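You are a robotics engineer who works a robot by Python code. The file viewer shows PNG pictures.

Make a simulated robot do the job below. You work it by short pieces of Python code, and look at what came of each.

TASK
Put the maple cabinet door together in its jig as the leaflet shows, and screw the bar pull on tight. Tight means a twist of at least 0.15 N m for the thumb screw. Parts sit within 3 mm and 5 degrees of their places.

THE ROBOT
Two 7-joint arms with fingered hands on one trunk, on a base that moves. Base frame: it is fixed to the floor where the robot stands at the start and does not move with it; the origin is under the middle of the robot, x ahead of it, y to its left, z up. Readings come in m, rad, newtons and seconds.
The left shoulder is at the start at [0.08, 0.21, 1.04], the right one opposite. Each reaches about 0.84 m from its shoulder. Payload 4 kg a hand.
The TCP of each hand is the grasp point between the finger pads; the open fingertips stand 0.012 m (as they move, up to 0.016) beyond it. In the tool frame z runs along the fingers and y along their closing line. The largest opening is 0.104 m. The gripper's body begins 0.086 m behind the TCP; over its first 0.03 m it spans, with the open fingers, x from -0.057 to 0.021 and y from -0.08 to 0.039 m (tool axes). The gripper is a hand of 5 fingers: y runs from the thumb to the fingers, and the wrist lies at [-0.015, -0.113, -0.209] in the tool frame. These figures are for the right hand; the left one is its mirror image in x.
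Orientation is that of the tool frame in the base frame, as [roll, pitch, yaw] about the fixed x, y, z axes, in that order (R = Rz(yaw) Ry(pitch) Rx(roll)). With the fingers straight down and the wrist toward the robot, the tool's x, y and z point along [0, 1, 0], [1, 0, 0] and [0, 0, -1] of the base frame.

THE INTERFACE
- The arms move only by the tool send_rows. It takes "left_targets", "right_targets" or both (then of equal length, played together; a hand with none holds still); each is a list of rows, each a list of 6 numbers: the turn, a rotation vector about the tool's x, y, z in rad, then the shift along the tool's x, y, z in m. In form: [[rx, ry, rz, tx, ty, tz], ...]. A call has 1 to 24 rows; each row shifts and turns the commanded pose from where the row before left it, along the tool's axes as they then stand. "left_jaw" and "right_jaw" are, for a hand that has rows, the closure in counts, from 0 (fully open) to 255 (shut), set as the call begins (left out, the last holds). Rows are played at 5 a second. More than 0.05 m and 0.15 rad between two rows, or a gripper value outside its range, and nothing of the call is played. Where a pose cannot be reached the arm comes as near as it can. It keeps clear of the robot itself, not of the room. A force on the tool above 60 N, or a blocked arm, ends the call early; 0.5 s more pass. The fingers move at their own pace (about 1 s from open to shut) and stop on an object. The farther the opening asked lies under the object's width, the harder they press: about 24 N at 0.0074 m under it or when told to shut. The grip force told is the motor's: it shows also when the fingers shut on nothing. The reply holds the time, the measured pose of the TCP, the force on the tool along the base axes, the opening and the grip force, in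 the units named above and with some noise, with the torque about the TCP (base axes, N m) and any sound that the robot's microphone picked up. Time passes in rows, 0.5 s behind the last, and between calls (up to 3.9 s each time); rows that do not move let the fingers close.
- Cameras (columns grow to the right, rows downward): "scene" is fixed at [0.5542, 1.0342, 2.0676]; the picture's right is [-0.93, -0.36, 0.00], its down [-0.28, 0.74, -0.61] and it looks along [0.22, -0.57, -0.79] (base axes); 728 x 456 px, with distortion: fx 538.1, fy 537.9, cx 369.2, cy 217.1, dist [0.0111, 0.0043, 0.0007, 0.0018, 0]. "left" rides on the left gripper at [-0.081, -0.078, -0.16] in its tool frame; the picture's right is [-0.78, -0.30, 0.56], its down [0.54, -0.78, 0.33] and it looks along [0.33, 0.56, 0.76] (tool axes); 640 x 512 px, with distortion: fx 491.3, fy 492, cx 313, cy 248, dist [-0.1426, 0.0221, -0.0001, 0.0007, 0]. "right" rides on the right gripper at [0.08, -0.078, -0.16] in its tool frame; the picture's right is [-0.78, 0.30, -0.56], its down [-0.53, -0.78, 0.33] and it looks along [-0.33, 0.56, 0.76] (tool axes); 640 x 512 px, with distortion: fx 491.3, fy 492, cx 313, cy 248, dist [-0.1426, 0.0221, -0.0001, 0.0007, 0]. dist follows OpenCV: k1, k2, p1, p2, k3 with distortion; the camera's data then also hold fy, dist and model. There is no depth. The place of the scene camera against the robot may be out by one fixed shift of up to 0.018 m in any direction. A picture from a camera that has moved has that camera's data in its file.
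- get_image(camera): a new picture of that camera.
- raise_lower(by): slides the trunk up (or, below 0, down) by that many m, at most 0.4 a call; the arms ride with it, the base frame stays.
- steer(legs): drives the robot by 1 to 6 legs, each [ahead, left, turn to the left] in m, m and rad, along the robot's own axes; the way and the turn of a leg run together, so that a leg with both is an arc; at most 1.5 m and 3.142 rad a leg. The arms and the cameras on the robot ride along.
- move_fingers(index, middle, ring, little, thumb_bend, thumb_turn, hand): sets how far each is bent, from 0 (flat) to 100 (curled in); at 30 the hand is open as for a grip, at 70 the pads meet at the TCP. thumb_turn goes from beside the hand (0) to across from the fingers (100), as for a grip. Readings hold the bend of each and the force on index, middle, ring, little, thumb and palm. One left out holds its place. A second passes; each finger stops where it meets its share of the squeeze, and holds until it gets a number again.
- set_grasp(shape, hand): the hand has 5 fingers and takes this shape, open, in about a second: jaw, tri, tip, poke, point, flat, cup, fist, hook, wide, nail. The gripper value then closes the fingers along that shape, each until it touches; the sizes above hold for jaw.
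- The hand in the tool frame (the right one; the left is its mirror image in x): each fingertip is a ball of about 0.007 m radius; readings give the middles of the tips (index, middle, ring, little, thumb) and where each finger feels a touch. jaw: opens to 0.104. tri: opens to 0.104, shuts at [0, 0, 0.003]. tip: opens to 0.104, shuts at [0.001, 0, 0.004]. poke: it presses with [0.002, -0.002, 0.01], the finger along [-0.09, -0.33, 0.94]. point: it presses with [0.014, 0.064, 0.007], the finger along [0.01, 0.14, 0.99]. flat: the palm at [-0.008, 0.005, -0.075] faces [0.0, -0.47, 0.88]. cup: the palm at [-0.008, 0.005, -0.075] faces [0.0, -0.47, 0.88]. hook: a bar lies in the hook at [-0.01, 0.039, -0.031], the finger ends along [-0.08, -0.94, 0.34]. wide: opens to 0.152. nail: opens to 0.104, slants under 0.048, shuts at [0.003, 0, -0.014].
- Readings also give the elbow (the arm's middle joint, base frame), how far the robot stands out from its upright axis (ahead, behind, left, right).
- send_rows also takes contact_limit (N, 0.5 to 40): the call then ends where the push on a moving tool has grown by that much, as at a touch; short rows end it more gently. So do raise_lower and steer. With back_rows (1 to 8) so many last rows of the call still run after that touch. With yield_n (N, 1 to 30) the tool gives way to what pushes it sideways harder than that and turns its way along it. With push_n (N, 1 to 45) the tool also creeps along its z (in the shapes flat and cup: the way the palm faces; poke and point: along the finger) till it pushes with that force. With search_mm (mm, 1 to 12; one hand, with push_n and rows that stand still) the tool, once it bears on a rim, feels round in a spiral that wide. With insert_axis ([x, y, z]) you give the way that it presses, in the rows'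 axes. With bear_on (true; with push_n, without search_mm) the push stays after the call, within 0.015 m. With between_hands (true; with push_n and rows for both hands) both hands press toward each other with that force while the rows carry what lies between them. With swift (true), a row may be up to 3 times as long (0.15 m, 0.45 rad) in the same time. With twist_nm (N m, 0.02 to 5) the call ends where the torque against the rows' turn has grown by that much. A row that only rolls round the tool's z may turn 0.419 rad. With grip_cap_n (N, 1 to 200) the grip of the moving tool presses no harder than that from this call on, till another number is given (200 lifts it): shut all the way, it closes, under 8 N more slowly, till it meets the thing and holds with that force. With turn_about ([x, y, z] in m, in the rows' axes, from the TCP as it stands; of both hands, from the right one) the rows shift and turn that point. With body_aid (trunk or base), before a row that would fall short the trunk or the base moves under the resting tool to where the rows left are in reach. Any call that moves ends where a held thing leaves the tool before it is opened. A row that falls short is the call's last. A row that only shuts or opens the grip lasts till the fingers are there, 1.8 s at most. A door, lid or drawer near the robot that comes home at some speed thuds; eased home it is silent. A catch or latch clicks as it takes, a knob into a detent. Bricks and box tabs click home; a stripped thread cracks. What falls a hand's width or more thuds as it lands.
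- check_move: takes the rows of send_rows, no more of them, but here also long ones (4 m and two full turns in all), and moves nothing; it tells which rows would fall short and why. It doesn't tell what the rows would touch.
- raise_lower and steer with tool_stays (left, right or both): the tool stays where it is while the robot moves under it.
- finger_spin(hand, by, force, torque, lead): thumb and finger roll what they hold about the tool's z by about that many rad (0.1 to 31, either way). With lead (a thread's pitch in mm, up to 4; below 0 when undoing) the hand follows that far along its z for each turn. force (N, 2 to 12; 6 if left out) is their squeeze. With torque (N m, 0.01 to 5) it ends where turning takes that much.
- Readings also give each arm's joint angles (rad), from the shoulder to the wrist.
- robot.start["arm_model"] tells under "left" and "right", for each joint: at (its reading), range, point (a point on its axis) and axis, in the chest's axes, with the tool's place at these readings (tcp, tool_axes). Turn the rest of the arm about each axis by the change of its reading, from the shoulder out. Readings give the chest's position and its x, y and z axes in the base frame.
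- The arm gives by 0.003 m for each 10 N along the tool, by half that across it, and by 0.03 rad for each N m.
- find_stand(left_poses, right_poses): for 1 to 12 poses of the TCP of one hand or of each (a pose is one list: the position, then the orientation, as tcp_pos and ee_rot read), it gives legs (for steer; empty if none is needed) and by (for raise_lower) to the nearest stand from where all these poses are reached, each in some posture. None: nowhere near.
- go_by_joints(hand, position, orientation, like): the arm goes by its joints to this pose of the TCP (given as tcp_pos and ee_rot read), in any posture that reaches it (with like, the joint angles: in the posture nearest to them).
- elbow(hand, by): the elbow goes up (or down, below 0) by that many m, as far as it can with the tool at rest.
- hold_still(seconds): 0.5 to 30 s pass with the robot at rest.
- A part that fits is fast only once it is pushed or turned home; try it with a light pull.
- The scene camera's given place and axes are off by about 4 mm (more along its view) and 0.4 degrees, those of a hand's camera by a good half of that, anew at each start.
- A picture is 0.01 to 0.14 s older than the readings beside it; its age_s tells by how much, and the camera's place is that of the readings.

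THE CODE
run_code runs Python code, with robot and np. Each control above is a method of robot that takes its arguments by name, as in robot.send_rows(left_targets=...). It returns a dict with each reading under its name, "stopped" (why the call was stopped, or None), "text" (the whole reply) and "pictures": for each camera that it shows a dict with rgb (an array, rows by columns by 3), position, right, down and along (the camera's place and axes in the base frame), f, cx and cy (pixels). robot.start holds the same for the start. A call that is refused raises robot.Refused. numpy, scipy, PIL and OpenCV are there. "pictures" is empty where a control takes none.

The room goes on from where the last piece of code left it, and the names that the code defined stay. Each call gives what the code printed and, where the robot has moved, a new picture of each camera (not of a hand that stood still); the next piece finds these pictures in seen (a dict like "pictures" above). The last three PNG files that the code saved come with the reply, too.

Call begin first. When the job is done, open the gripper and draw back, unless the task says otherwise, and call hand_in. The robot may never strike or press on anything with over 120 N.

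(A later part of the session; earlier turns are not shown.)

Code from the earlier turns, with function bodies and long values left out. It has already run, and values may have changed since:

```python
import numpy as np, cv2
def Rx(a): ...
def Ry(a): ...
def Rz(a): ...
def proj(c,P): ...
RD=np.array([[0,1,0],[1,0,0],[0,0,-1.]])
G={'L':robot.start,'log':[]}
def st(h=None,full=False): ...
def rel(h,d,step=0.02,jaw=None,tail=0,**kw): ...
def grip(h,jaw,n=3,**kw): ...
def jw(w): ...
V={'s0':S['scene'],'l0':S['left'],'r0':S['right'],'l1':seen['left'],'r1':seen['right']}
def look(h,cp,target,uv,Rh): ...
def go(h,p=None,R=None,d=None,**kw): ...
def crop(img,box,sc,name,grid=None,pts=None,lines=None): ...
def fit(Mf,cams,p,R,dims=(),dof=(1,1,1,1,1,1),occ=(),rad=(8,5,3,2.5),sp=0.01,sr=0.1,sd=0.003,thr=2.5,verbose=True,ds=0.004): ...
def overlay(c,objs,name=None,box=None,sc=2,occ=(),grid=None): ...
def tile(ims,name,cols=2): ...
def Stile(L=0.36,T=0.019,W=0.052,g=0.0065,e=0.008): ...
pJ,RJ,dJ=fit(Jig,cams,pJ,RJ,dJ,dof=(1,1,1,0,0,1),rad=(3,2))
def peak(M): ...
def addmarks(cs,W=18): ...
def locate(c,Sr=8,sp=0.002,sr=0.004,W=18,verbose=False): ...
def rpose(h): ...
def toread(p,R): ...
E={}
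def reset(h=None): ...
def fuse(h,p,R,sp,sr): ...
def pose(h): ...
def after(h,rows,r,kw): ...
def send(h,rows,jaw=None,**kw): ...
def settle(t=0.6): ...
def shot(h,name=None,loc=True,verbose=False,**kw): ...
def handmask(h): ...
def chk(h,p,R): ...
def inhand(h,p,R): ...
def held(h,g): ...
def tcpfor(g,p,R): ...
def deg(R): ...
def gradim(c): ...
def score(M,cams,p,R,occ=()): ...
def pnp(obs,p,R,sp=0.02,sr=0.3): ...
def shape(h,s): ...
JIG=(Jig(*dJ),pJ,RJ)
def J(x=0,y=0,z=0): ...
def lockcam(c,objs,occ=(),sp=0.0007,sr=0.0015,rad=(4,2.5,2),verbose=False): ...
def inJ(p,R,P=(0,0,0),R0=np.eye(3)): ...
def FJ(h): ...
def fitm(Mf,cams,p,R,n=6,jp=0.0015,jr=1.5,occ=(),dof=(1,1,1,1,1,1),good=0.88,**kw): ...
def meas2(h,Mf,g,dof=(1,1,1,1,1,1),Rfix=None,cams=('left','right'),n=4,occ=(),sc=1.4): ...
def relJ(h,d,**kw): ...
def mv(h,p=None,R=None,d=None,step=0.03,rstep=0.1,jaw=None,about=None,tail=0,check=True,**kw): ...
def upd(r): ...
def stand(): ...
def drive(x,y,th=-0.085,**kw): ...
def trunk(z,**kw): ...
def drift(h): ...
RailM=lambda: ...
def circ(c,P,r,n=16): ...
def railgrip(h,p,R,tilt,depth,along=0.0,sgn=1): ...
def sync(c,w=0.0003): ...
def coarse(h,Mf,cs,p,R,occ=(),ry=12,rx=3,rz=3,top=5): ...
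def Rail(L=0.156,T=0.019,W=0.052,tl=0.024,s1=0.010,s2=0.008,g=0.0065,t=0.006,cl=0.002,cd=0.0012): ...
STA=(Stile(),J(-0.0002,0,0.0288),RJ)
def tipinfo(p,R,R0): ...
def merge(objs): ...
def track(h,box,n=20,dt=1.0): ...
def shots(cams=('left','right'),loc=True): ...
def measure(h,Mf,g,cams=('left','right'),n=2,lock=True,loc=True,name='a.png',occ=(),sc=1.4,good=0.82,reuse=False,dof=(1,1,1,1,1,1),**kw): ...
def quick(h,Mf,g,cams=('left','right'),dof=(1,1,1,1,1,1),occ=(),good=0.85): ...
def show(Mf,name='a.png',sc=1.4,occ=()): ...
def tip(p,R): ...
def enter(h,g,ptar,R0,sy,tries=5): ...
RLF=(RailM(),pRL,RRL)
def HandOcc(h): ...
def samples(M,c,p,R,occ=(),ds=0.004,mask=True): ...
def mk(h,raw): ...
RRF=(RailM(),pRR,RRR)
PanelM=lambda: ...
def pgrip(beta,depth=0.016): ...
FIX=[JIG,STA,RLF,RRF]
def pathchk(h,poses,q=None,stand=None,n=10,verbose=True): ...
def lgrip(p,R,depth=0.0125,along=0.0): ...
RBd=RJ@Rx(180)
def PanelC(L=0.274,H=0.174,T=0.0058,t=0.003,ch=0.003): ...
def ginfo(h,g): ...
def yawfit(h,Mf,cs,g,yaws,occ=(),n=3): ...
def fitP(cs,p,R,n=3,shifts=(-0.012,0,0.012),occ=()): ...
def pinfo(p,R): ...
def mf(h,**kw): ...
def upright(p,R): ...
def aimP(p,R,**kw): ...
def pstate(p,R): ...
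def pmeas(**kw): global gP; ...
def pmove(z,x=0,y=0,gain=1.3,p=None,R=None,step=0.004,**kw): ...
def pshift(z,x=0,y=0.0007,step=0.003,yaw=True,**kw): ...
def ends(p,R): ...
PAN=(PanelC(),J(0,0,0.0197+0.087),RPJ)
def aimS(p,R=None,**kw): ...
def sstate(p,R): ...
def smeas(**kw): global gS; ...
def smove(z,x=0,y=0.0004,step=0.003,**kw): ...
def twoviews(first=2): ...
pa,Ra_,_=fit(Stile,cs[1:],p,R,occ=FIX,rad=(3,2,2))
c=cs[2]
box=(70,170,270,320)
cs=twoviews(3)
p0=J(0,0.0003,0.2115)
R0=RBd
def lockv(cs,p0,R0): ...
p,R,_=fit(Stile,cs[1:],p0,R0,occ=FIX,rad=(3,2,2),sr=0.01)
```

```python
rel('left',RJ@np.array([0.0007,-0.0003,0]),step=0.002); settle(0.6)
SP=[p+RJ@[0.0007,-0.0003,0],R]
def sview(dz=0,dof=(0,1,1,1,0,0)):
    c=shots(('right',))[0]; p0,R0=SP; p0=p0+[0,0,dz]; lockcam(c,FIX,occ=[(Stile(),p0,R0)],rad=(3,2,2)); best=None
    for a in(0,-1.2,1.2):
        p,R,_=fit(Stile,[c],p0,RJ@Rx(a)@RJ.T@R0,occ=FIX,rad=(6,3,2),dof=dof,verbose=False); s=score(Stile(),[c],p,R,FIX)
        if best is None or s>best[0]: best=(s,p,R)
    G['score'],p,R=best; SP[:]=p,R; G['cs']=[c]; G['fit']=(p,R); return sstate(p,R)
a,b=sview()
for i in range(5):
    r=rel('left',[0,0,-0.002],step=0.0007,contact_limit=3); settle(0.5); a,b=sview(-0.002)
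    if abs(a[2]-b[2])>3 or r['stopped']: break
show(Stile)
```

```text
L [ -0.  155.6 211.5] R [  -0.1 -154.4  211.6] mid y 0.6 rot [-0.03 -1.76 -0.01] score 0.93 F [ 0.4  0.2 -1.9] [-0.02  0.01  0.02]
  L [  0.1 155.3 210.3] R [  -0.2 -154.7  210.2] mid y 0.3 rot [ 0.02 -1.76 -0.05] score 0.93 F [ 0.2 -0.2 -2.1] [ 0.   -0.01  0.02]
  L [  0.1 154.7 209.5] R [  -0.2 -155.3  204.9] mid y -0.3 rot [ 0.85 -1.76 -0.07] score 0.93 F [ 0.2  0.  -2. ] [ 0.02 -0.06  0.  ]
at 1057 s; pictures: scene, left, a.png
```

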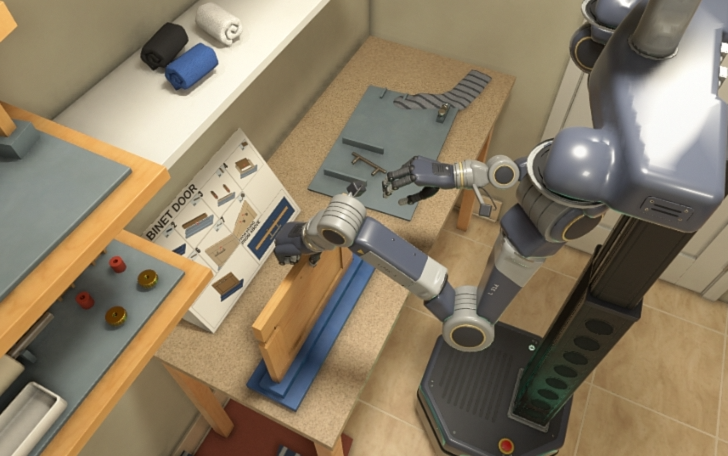

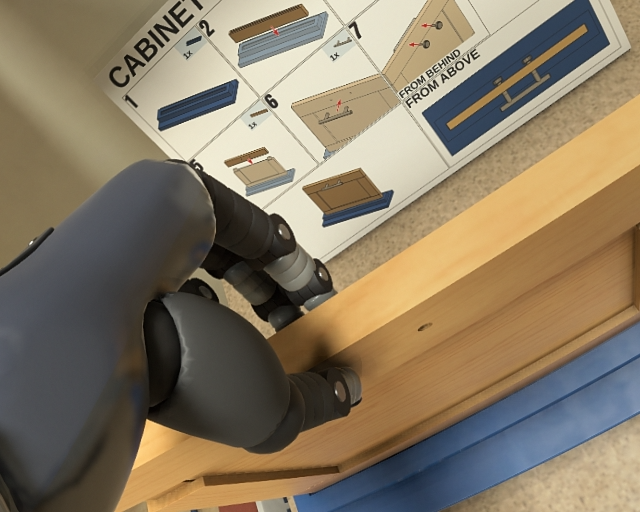

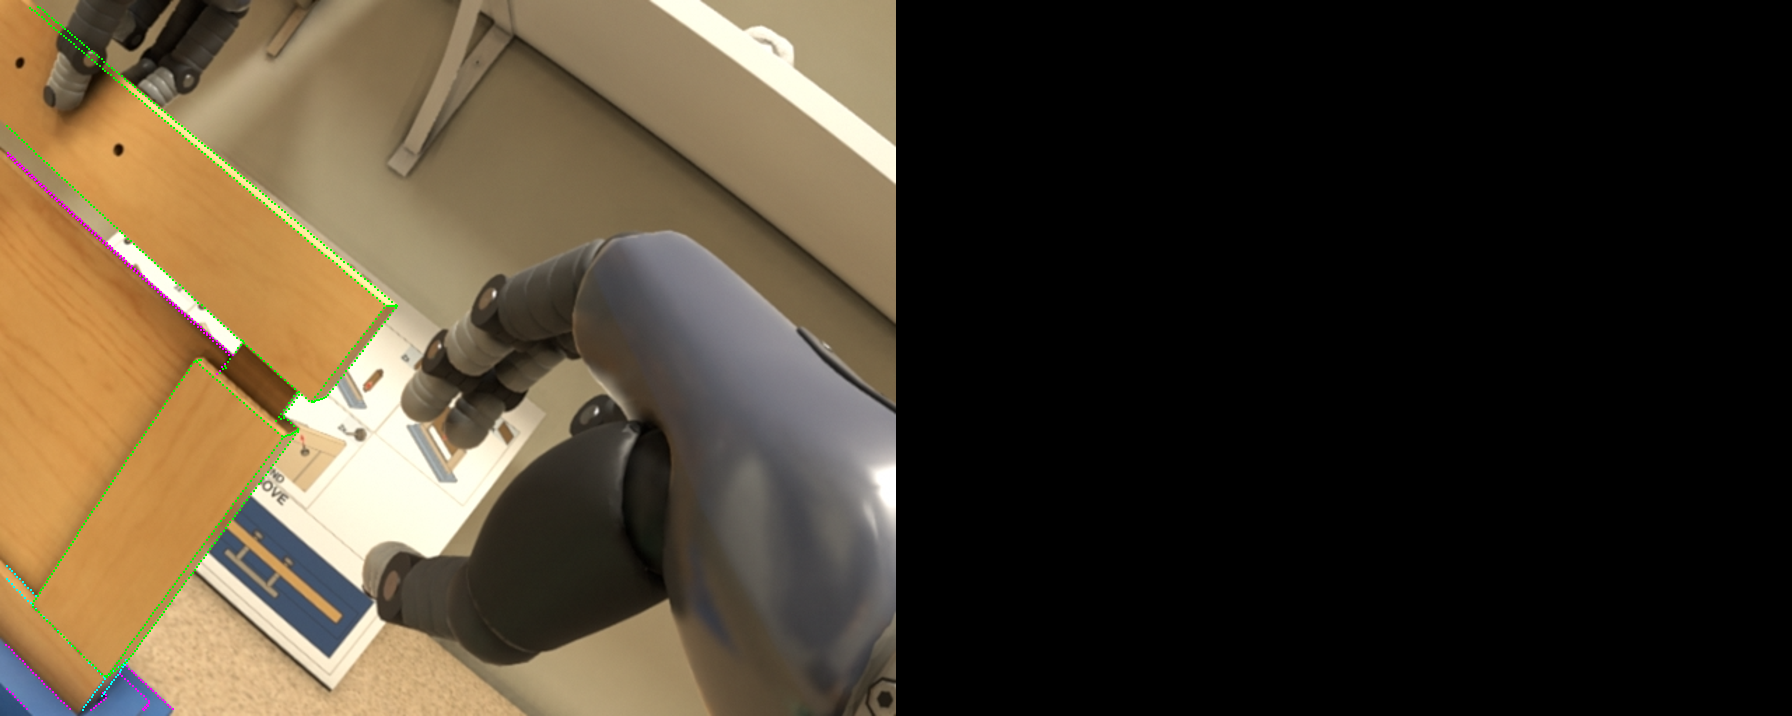

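```python
VR4=look('right',J(-0.24,-0.20,0.235),J(0,0.16,0.21),(170,200),Rz(40)@Ry(-55)@RD); print(inJ(*VR4)[0],chk('right',*VR4), G['L']['left_elbow'])
go('right',*VR4,step=0.02,rstep=0.06)
c=shots(('right',))[0]; lockcam(c,FIX,occ=[(Stile(),*SP)],rad=(3,2,2)); u,v=proj(c,J(0,0.16,0.205))[0]; box=(u-40,v-40,u+40,v+40)
tile([crop(c,box,10,None),overlay(c,[(Stile(),*SP)]+FIX,box=box,sc=10)],'a.png'); V['L4']=c; print(box)
```

```text
[-79.1 -90.4 205.3] every row is in reach [0.5412, 0.5425, 1.1834]
(np.float64(124.53977142755522), np.float64(162.646858182603), np.float64(204.53977142755522), np.float64(242.646858182603))
at 1060 s; pictures: scene, right, a.png
```

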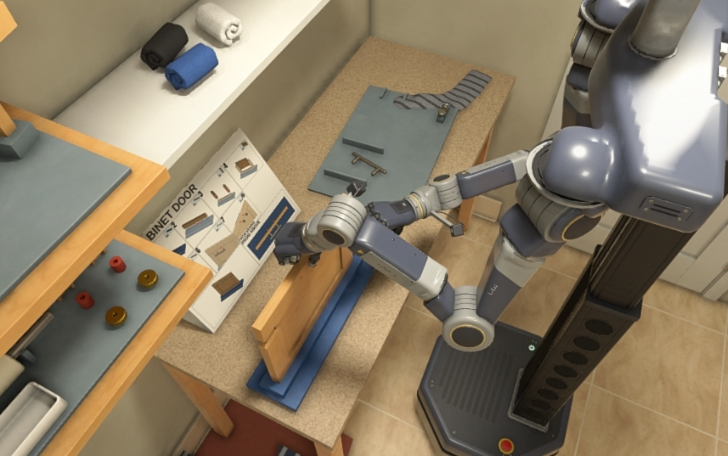

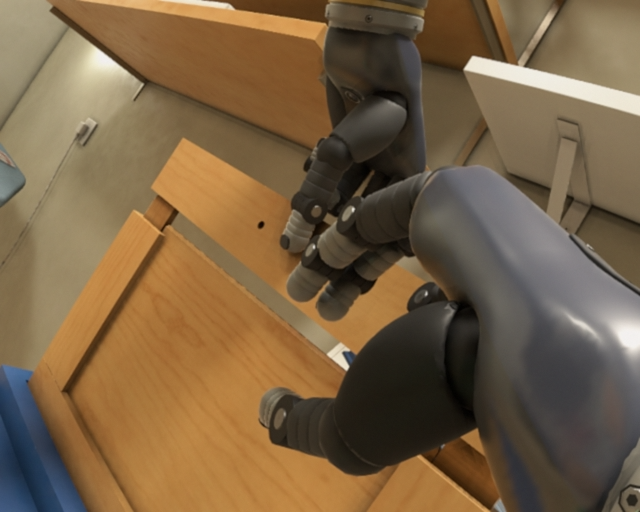

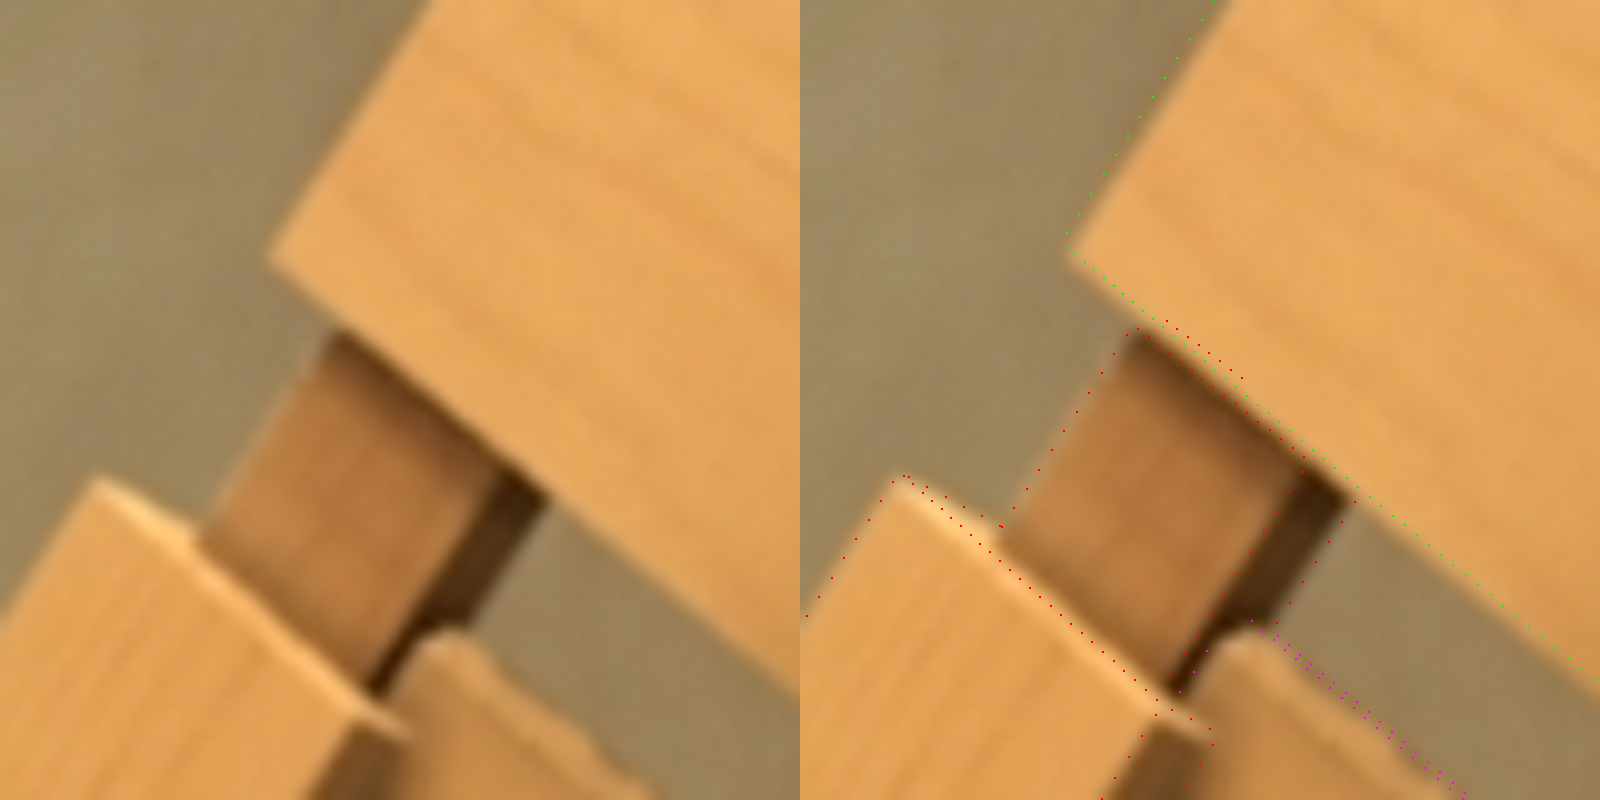

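```python
rel('left',RJ@np.array([-0.0002,0.0012,0]),step=0.0006); settle(0.6); a,b=sview(0)
pt,Rt=pose('left'); go('left',pt+[0,0,-0.002],RJ@Rx(-0.3)@RJ.T@Rt,step=0.0007); a,b=sview(-0.002)
c=G['cs'][0]; tile([crop(c,box,10,None),overlay(c,[(Stile(),*SP)]+FIX,sc=1.4)],'a.png')
```

```text
L [  0.2 155.7 208. ] R [  -0.2 -154.3  205. ] mid y 0.7 rot [ 0.54 -1.76 -0.08] score 0.97 F [ 0.2  0.1 -2.5] [-0.02  0.01  0.  ]
  L [  0.3 156.3 204. ] R [  -0.4 -153.7  204.4] mid y 1.3 rot [-0.08 -1.75 -0.13] score 0.97 F [ 0.4 -0.  -2.3] [0.02 0.   0.07]
at 1063 s; pictures: scene, a.png
```

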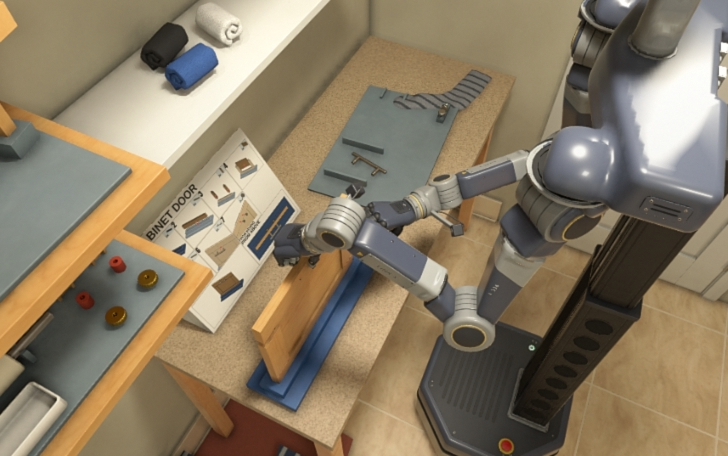

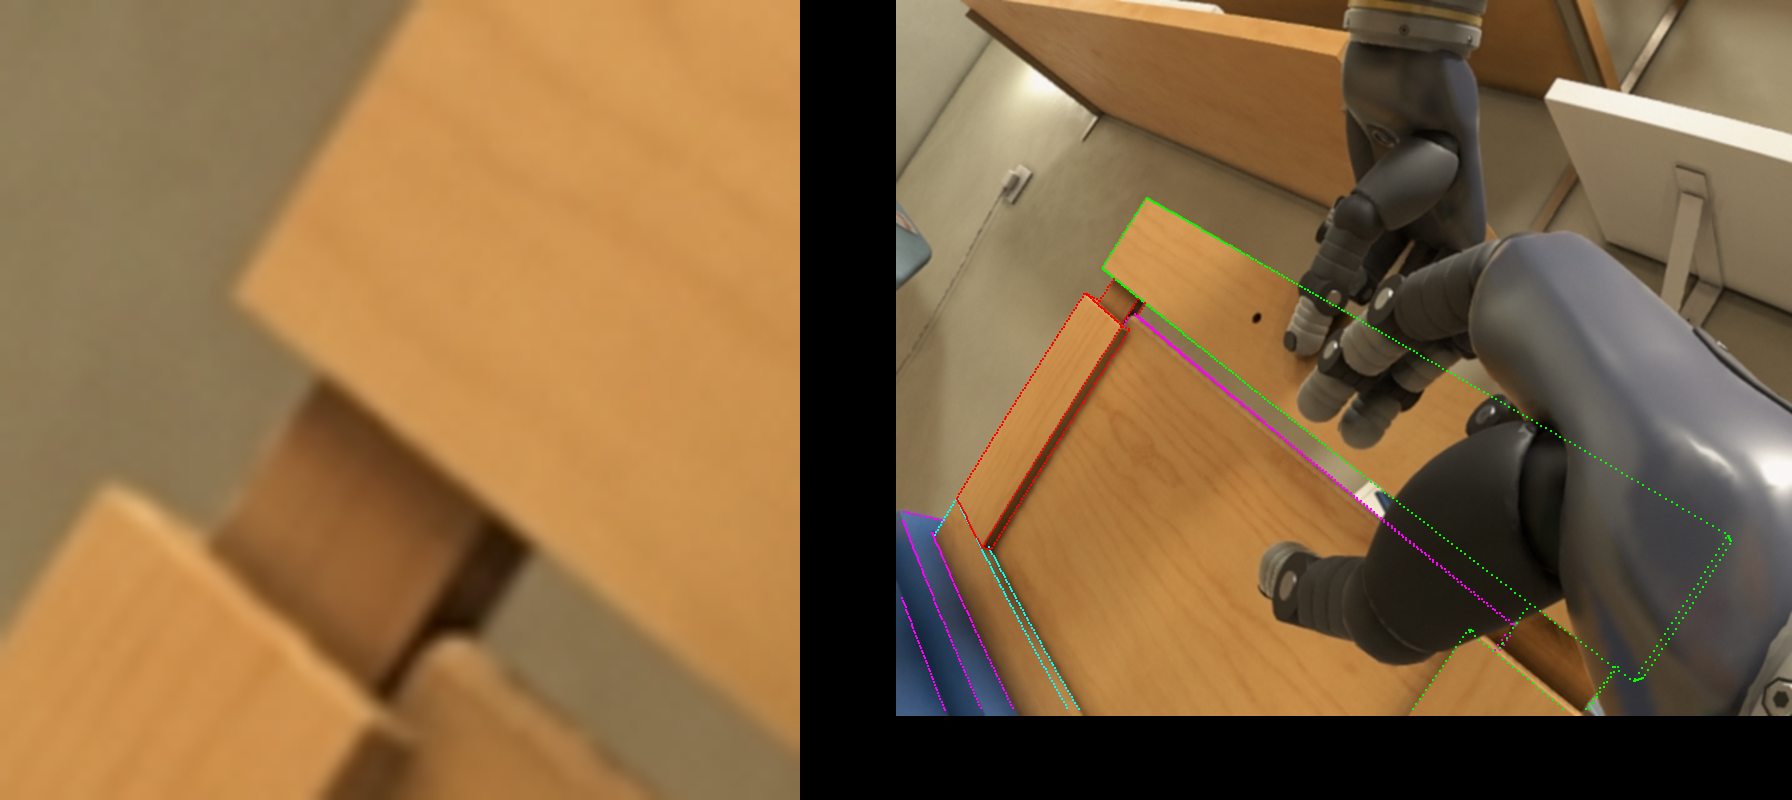

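```python
for i in range(6):
    r=rel('left',RJ@np.array([0,-0.0006 if i==0 else 0,-0.004]),step=0.001,contact_limit=4); settle(0.5); a,b=sview(-0.004 if not r['stopped'] else -0.002)
    if abs(a[2]-b[2])>4 or r['stopped']: break
c=G['cs'][0]; tile([crop(c,box,10,None),overlay(c,[(Stile(),*SP)]+FIX,sc=1.4)],'a.png')
```

```text
L [  0.3 155.7 200.9] R [  -0.4 -154.3  201.3] mid y 0.7 rot [-0.07 -1.75 -0.13] score 0.97 F [ 0.2  0.2 -2.5] [-0.01 -0.03  0.  ]
  L [  0.3 156.1 195.7] R [  -0.3 -153.9  195.2] mid y 1.1 rot [ 0.1  -1.75 -0.12] score 0.97 F [ 0.3  0.1 -2.4] [-0.01 -0.02  0.03]
  L [  0.3 155.9 191.6] R [  -0.4 -154.1  192.7] mid y 0.9 rot [-0.2  -1.75 -0.13] score 0.97 F [-0.2 -0.2 -2.2] [ 0.01 -0.02  0.01]
  L [  0.3 155.8 189.6] R [  -0.3 -154.2  187. ] mid y 0.8 rot [ 0.48 -1.75 -0.12] score 0.97 F [ 0.1  0.  -2.1] [ 0.04  0.   -0.04]
  L [  0.4 155.9 184.6] R [  -0.5 -154.1  184.5] mid y 0.9 rot [-0.   -1.75 -0.16] score 0.89 F [-0.2  0.1 -0.5] [0.02 0.   0.  ]
  >> stopped in row 4 (left hand): the force on the tool changed by as much as was asked
  L [  0.2 155.2 184.4] R [  -0.4 -154.8  184.8] mid y 0.2 rot [-0.07 -1.75 -0.13] score 0.89 F [ 0.2 -0.3 -0.1] [ 0.02  0.04 -0.01]
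at 1074 s; pictures: scene, left, a.png
```

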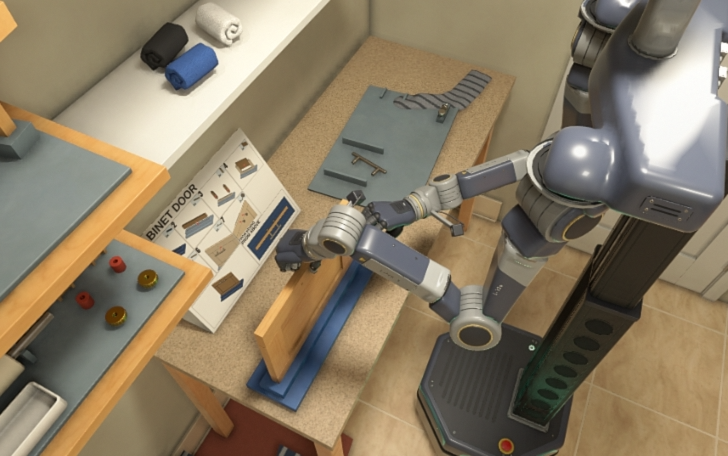

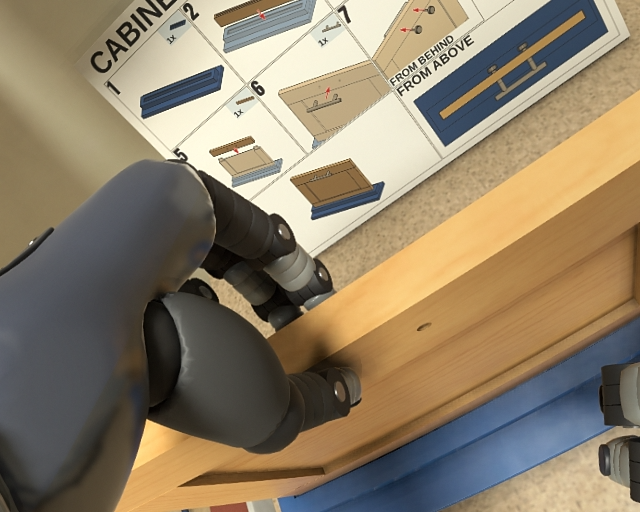

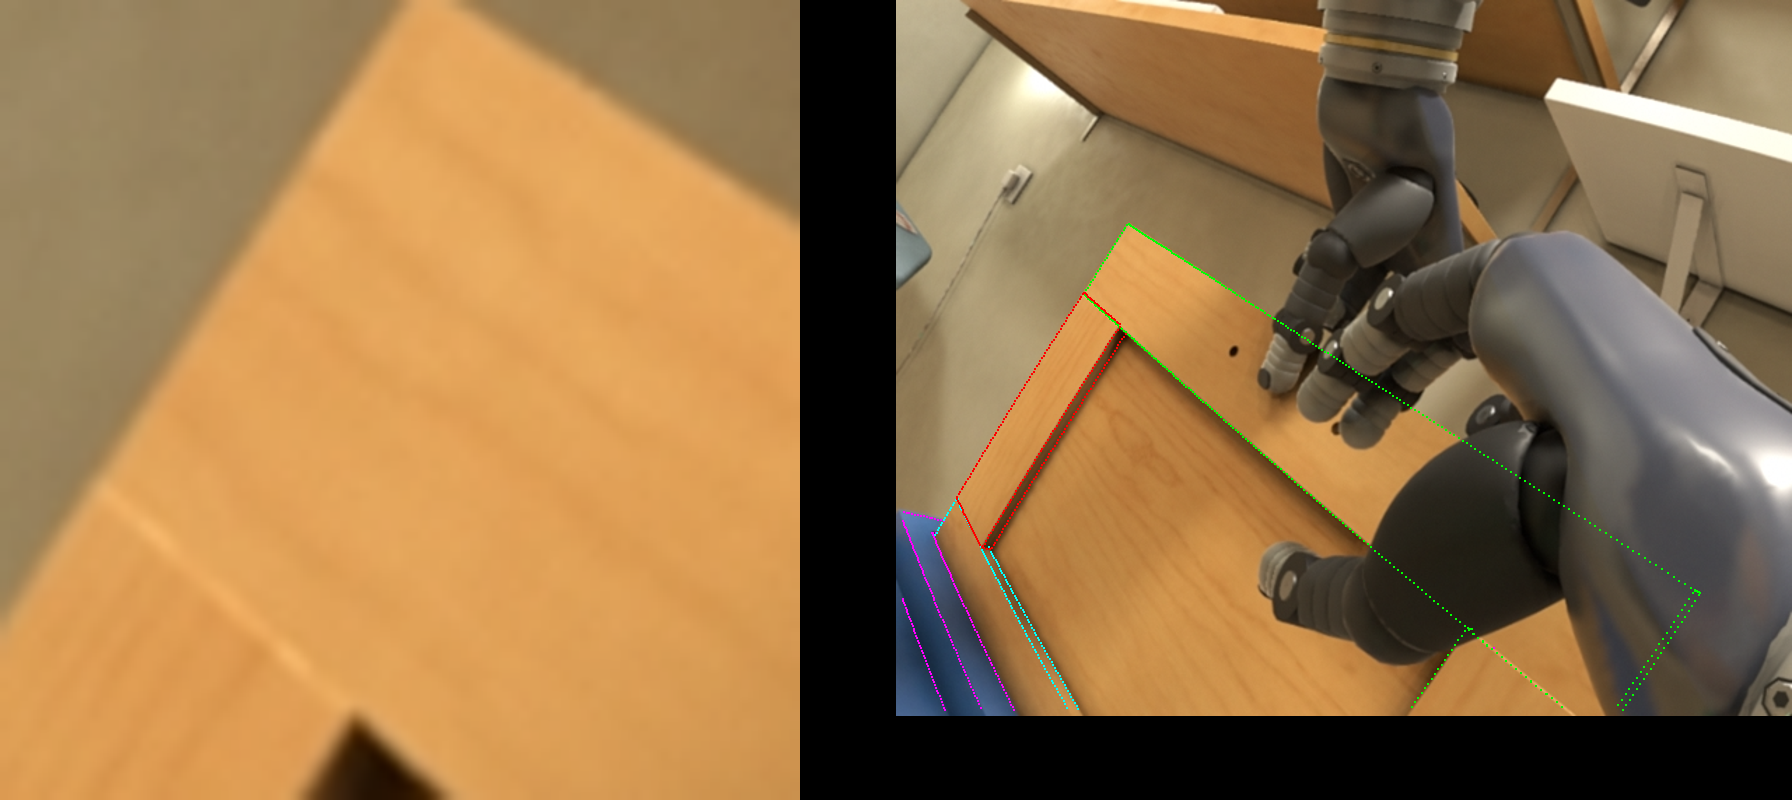

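```python
mf('left',index=62,middle=62,thumb_bend=62); mf('left',index=54,middle=54,thumb_bend=54)
rel('left',[0,0,0.07],step=0.008); settle()
TOP=(Stile(),J(0,0.0003,0.1848),RBd); FIX[:]=[JIG,STA,RLF,RRF,PAN,TOP]
go('right',*look('right',J(-0.36,-0.22,0.28),J(0,0.0,0.19),(170,210),Rz(30)@Ry(-50)@RD))
shape('left','poke'); grip('left',255,4); st('left',True)
Rpk=RJ@Ry(-19)@RD; tipk=np.array([-0.002,-0.002,0.01])
go('left',J(0,0.15,0.2368+0.03)-Rpk@tipk,Rpk); go('left',J(0,0.15,0.2368+0.006)-Rpk@tipk,Rpk,step=0.006,contact_limit=3)
cs=shots()
for c in cs: lockcam(c,FIX)
pt,Rt=pose('left'); T_=np.array(G['L']['left_fingertips']); print(inJ(pt,Rt,T_[0])[0],inJ(pt,Rt,T_[4])[0])
tile([overlay(c,FIX,sc=1.4) for c in cs],'a.png')
```

```text
bend [62.0, 62.0, 95.0, 96.0, 61.0, 100.0] ff [0.1, 0.1, 0.0, 0.0, 0.2, 0.0] tips [[-6.0, 18.5, 4.1], [11.4, 17.2, 4.3], [1.7, -19.0, 2.5]] g 0.1
bend [54.0, 54.0, 95.0, 96.0, 54.0, 100.0] ff [0.1, 0.1, 0.1, 0.1, 0.1, 0.0] tips [[-5.9, 28.3, 4.2], [10.7, 27.6, 3.6], [4.0, -28.8, 3.2]] g 0.1
left p [0.8876 0.514  1.1957] z [-0.036 -0.014 -0.999] y [ 0.993 -0.117 -0.034] F [0.5, 0.6, -0.1] T [0.0, 0.0, 0.02] open 0.0 g 0.1 ff [0.1, 0.0, 0.0, 0.1, 0.1, 0.0]
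   q [0.75, 0.555, -0.557, 1.838, 0.436, -1.676, -0.045] elbow [0.5672, 0.5608, 1.1962] bend [71.0, 93.0, 95.0, 96.0, 100.0, 100.0] 
   tips [[-0.0022, 0.0005, 0.0032], [0.0089, -0.004, -0.0449], [0.0251, -0.0085, -0.0547], [0.0379, -0.0079, -0.0611], [-0.0061, -0.0022, -0.0412]] 
base [0.3757, 0.2588, -0.049] chest [0.3762, 0.2555, 1.4601] t 1084.1
[  0.7 149.1 249.4] [-16.2 145.2 290.5]
at 1089 s; pictures: scene, right, left, a.png
```

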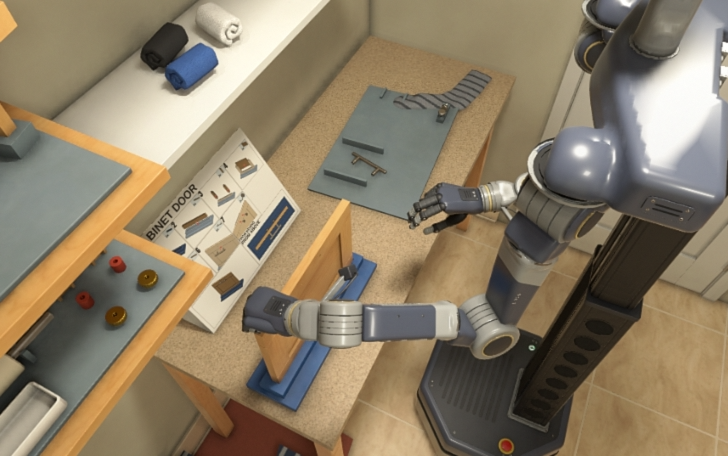

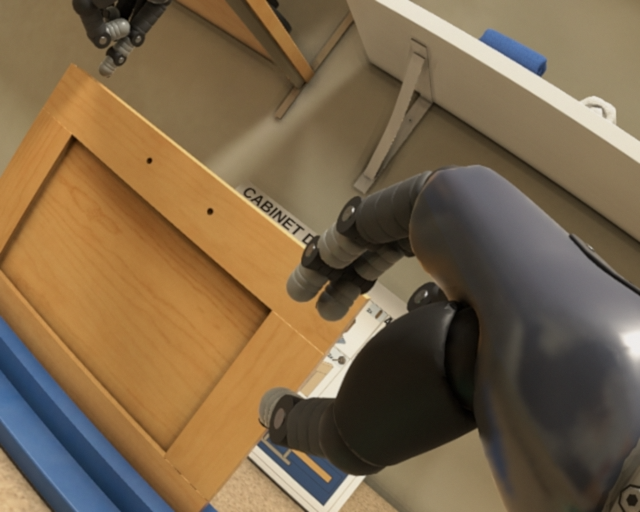

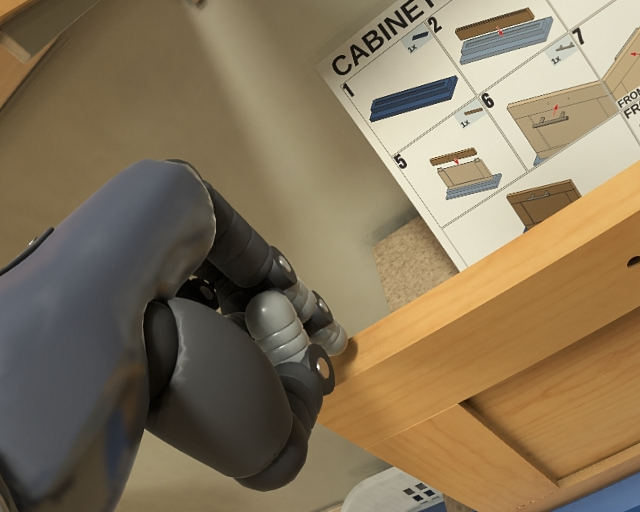

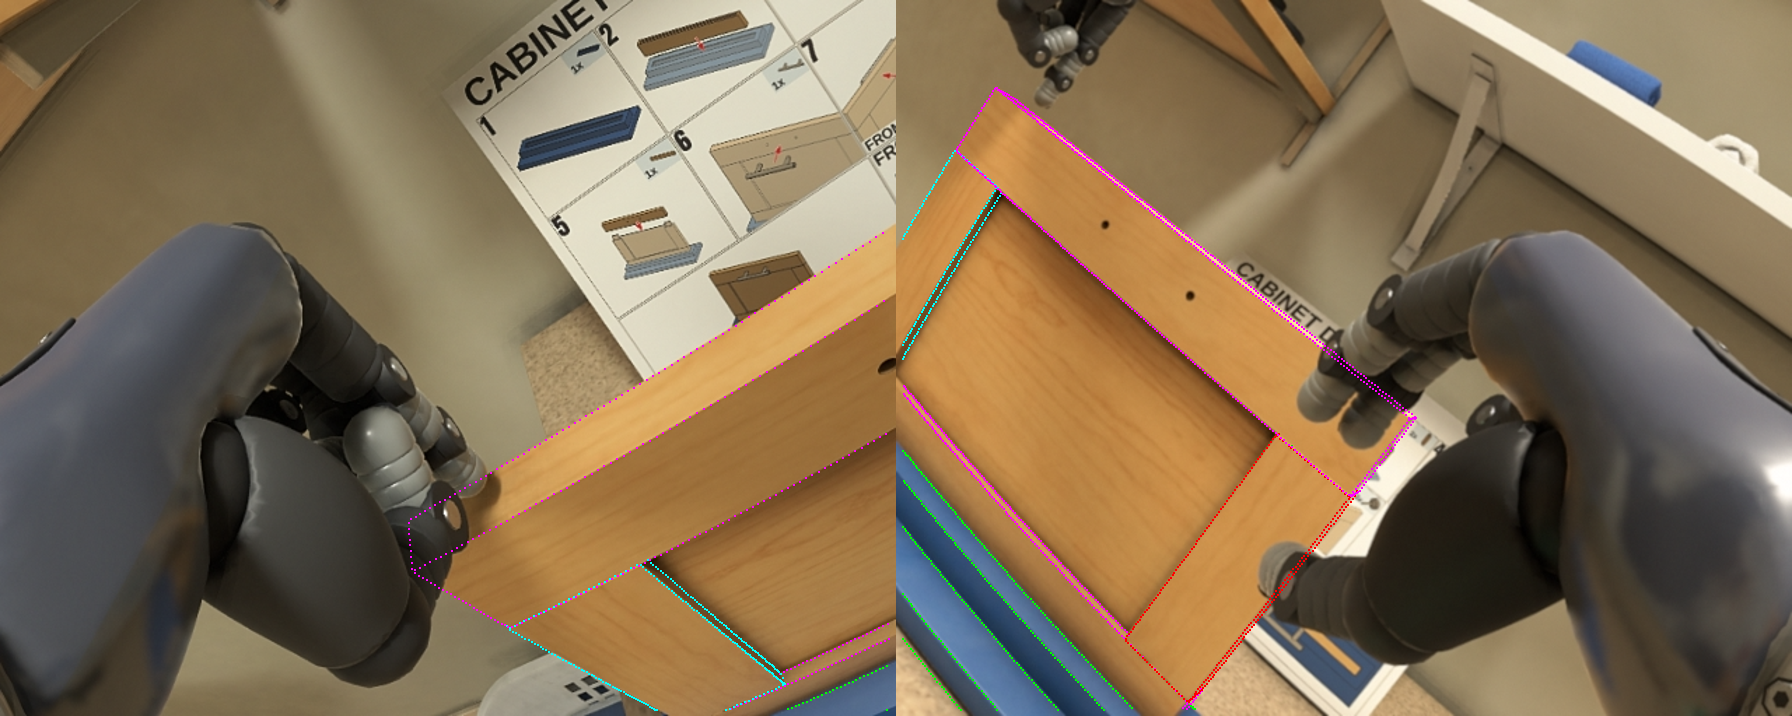

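```python
def press(lim=15):
    r=rel('left',[0,0,-0.008],step=0.001,contact_limit=3); r=rel('left',[0,0,-0.014],step=0.001,contact_limit=lim-3); print(FJ('left'),G['L']['left_finger forces']); settle(0.6)
    print(FJ('left'),inJ(*pose('left'),np.array(G['L']['left_fingertips'])[0])[0])
    c=shots(('right',))[0]; rel('left',[0,0,0.03],step=0.005); return c
c1=press()
go('left',J(0,-0.15,0.2368+0.03)-Rpk@tipk,Rpk); go('left',J(0,-0.15,0.2368+0.006)-Rpk@tipk,Rpk,step=0.006,contact_limit=3)
c2=press(); settle(); c3=shots(('right',))[0]
for c in(c1,c2,c3): lockcam(c,FIX[:2])
tile([overlay(c,FIX,sc=1.4) for c in (c1,c2,c3)],'a.png')
```

```text
>> stopped in row 10 (left hand): the force on the tool changed by as much as was asked
(array([0.2, 0.7, 2. ]), array([-0.01, -0.  ,  0.  ])) [2.6, 0.0, 0.1, 0.0, 0.0, 0.0]
(array([ 0.1, -0.4,  2.4]), array([-0.03, -0.02, -0.04])) [  1.4 150.1 240.9]
  >> stopped in row 10 (left hand): the force on the tool changed by as much as was asked
(array([ 0.1, -0.8,  4.2]), array([ 0.02, -0.02, -0.01])) [4.1, 0.0, 0.1, 0.0, 0.0, 0.0]
(array([-0.2,  0.1,  3.4]), array([0.02, 0.  , 0.02])) [   0.7 -151.3  241.2]
at 1108 s; pictures: scene, left, a.png
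```

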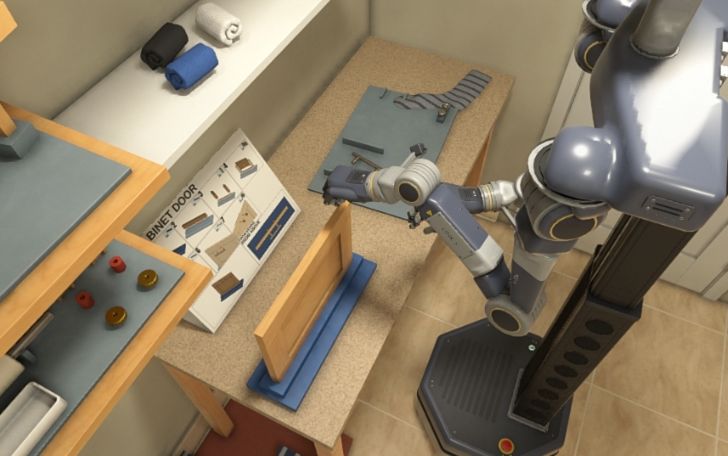

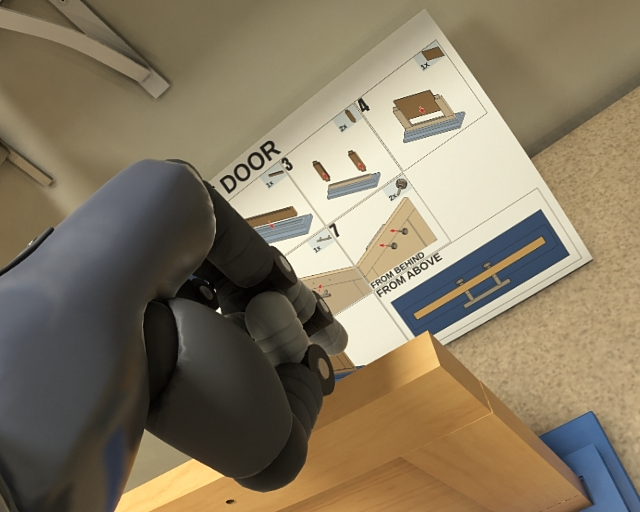

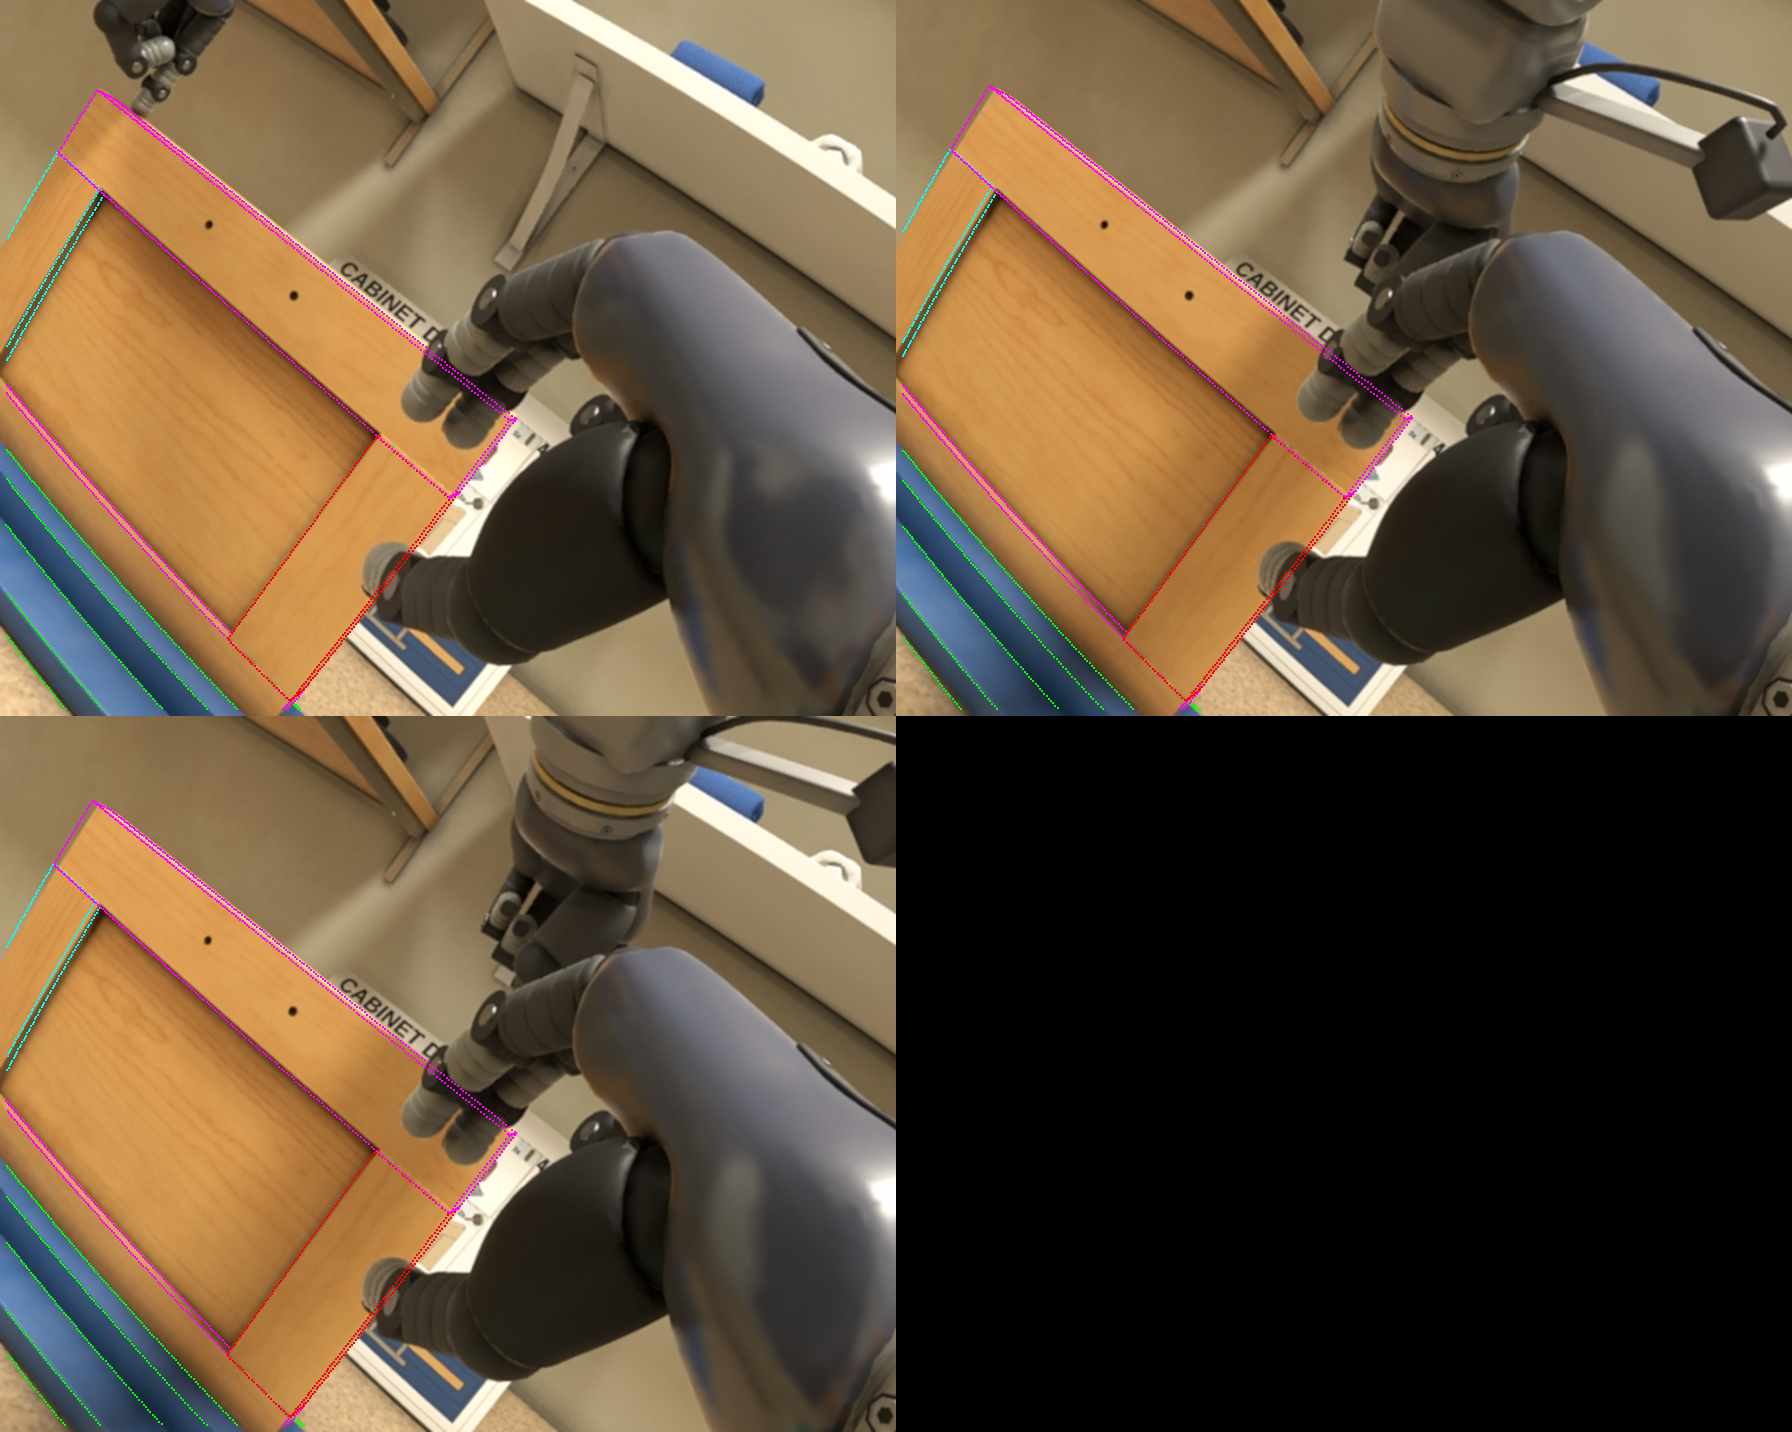

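```python
go('right',(0.72,0.10,1.16),Ry(-20)@RD); go('left',(0.74,0.42,1.19),Ry(-20)@RD)
shape('left','tri'); grip('left',jw(0.03),5)
drive(0.375,-0.06,-0.048); trunk(1.30); st()
pr,Rr=look('right',(0.70,-0.22,1.10),(0.80,-0.29,0.90),(190,300),Ry(-10)@RD); print(pr,Rr[:,2],chk('right',pr,Rr))
```

```text
stand [ 0.3731 -0.0665 -0.04  ] [0.3743, -0.0672, 1.4618]
left p [0.7376 0.1006 1.03  ] z [ 0.338  0.003 -0.941] y [0.941 0.005 0.338] F [0.7, -0.1, 0.4] T [0.02, 0.02, -0.04] open 0.0323 g 0.1 ff [0.0, 0.0, 0.0, 0.0, 0.0, 0.0]
right p [ 0.7198 -0.2224  0.9992] z [ 0.34  -0.001 -0.941] y [0.941 0.002 0.34 ] F [-0.7, -1.0, 0.3] T [-0.04, 0.0, 0.01] open 0.0337 g 0.1 ff [0.0, 0.1, 0.0, 0.0, 0.0, 0.0]
base [0.3731, -0.0665, -0.04] chest [0.3726, -0.067, 1.2996] t 1125.1
[ 0.781  -0.3223  0.9526] [ 0.0643 -0.0951 -0.9934] every row is in reach
at 1125 s; pictures: scene, right, left
```

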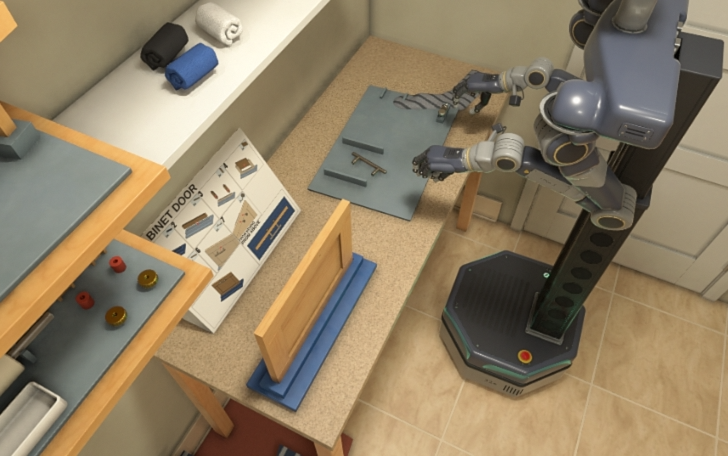

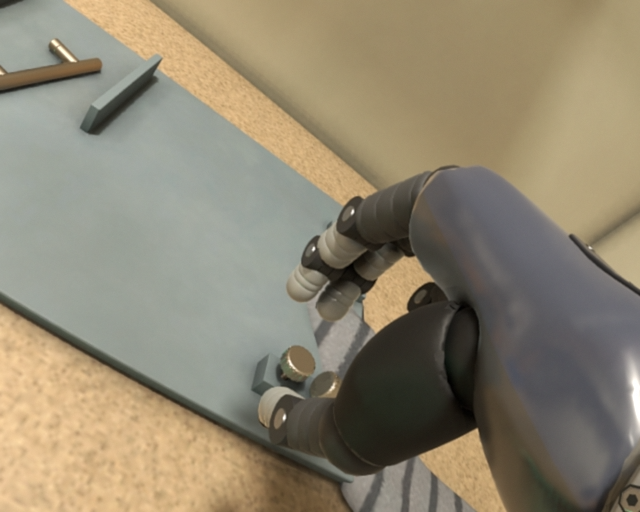

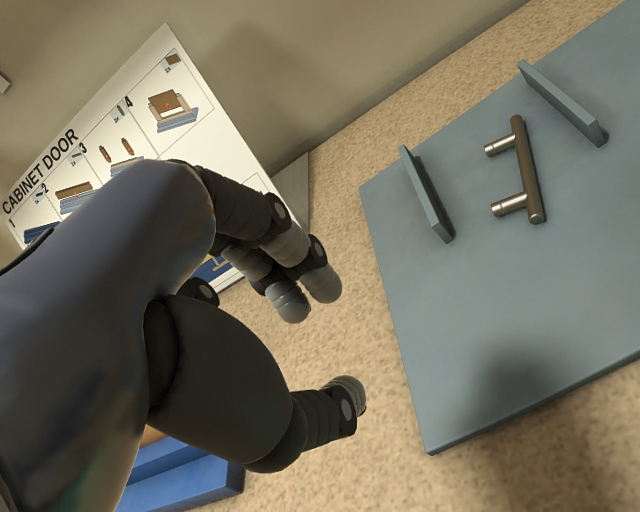

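```python
tg=np.array([0.795,-0.29,0.90])
VS=[]
for nm,cp,px,Rh in [('S1',(0.73,-0.27,1.07),(150,330),Ry(-15)@RD),('S2',(0.64,-0.30,1.0),(150,400),Ry(-50)@RD),('S3',(0.70,-0.40,1.02),(150,400),Rz(35)@Ry(-40)@RD)]:
    pr,Rr=look('right',cp,tg,px,Rh); print(nm,pr,Rr[:,2].round(2),Rr[:,1].round(2),(pr+Rr@[-0.015,-0.113,-0.209]).round(3),chk('right',pr,Rr)); VS.append((nm,pr,Rr))
pl,Rl=look('left',(0.87,-0.02,1.10),(0.945,-0.01,0.877),(480,300),Ry(-5)@RD); print(pl,Rl[:,2],chk('left',pl,Rl))
```

```text
S1 [ 0.8154 -0.3452  0.9094] [ 0.06  0.05 -1.  ] [ 1.   -0.01  0.06] [ 0.691 -0.369  1.111] every row is in reach
S2 [ 0.8228 -0.3328  0.9348] [ 0.69  0.26 -0.67] [0.69 0.05 0.72] [ 0.604 -0.408  0.992] every row is in reach
S3 [ 0.847  -0.3052  0.9297] [ 0.24  0.64 -0.73] [0.59 0.5  0.63] [ 0.743 -0.505  1.007] every row is in reach
[0.9427 0.0477 0.9329] [-0.0346 -0.0762 -0.9965] every row is in reach
at 1125 s; pictures: scene
```

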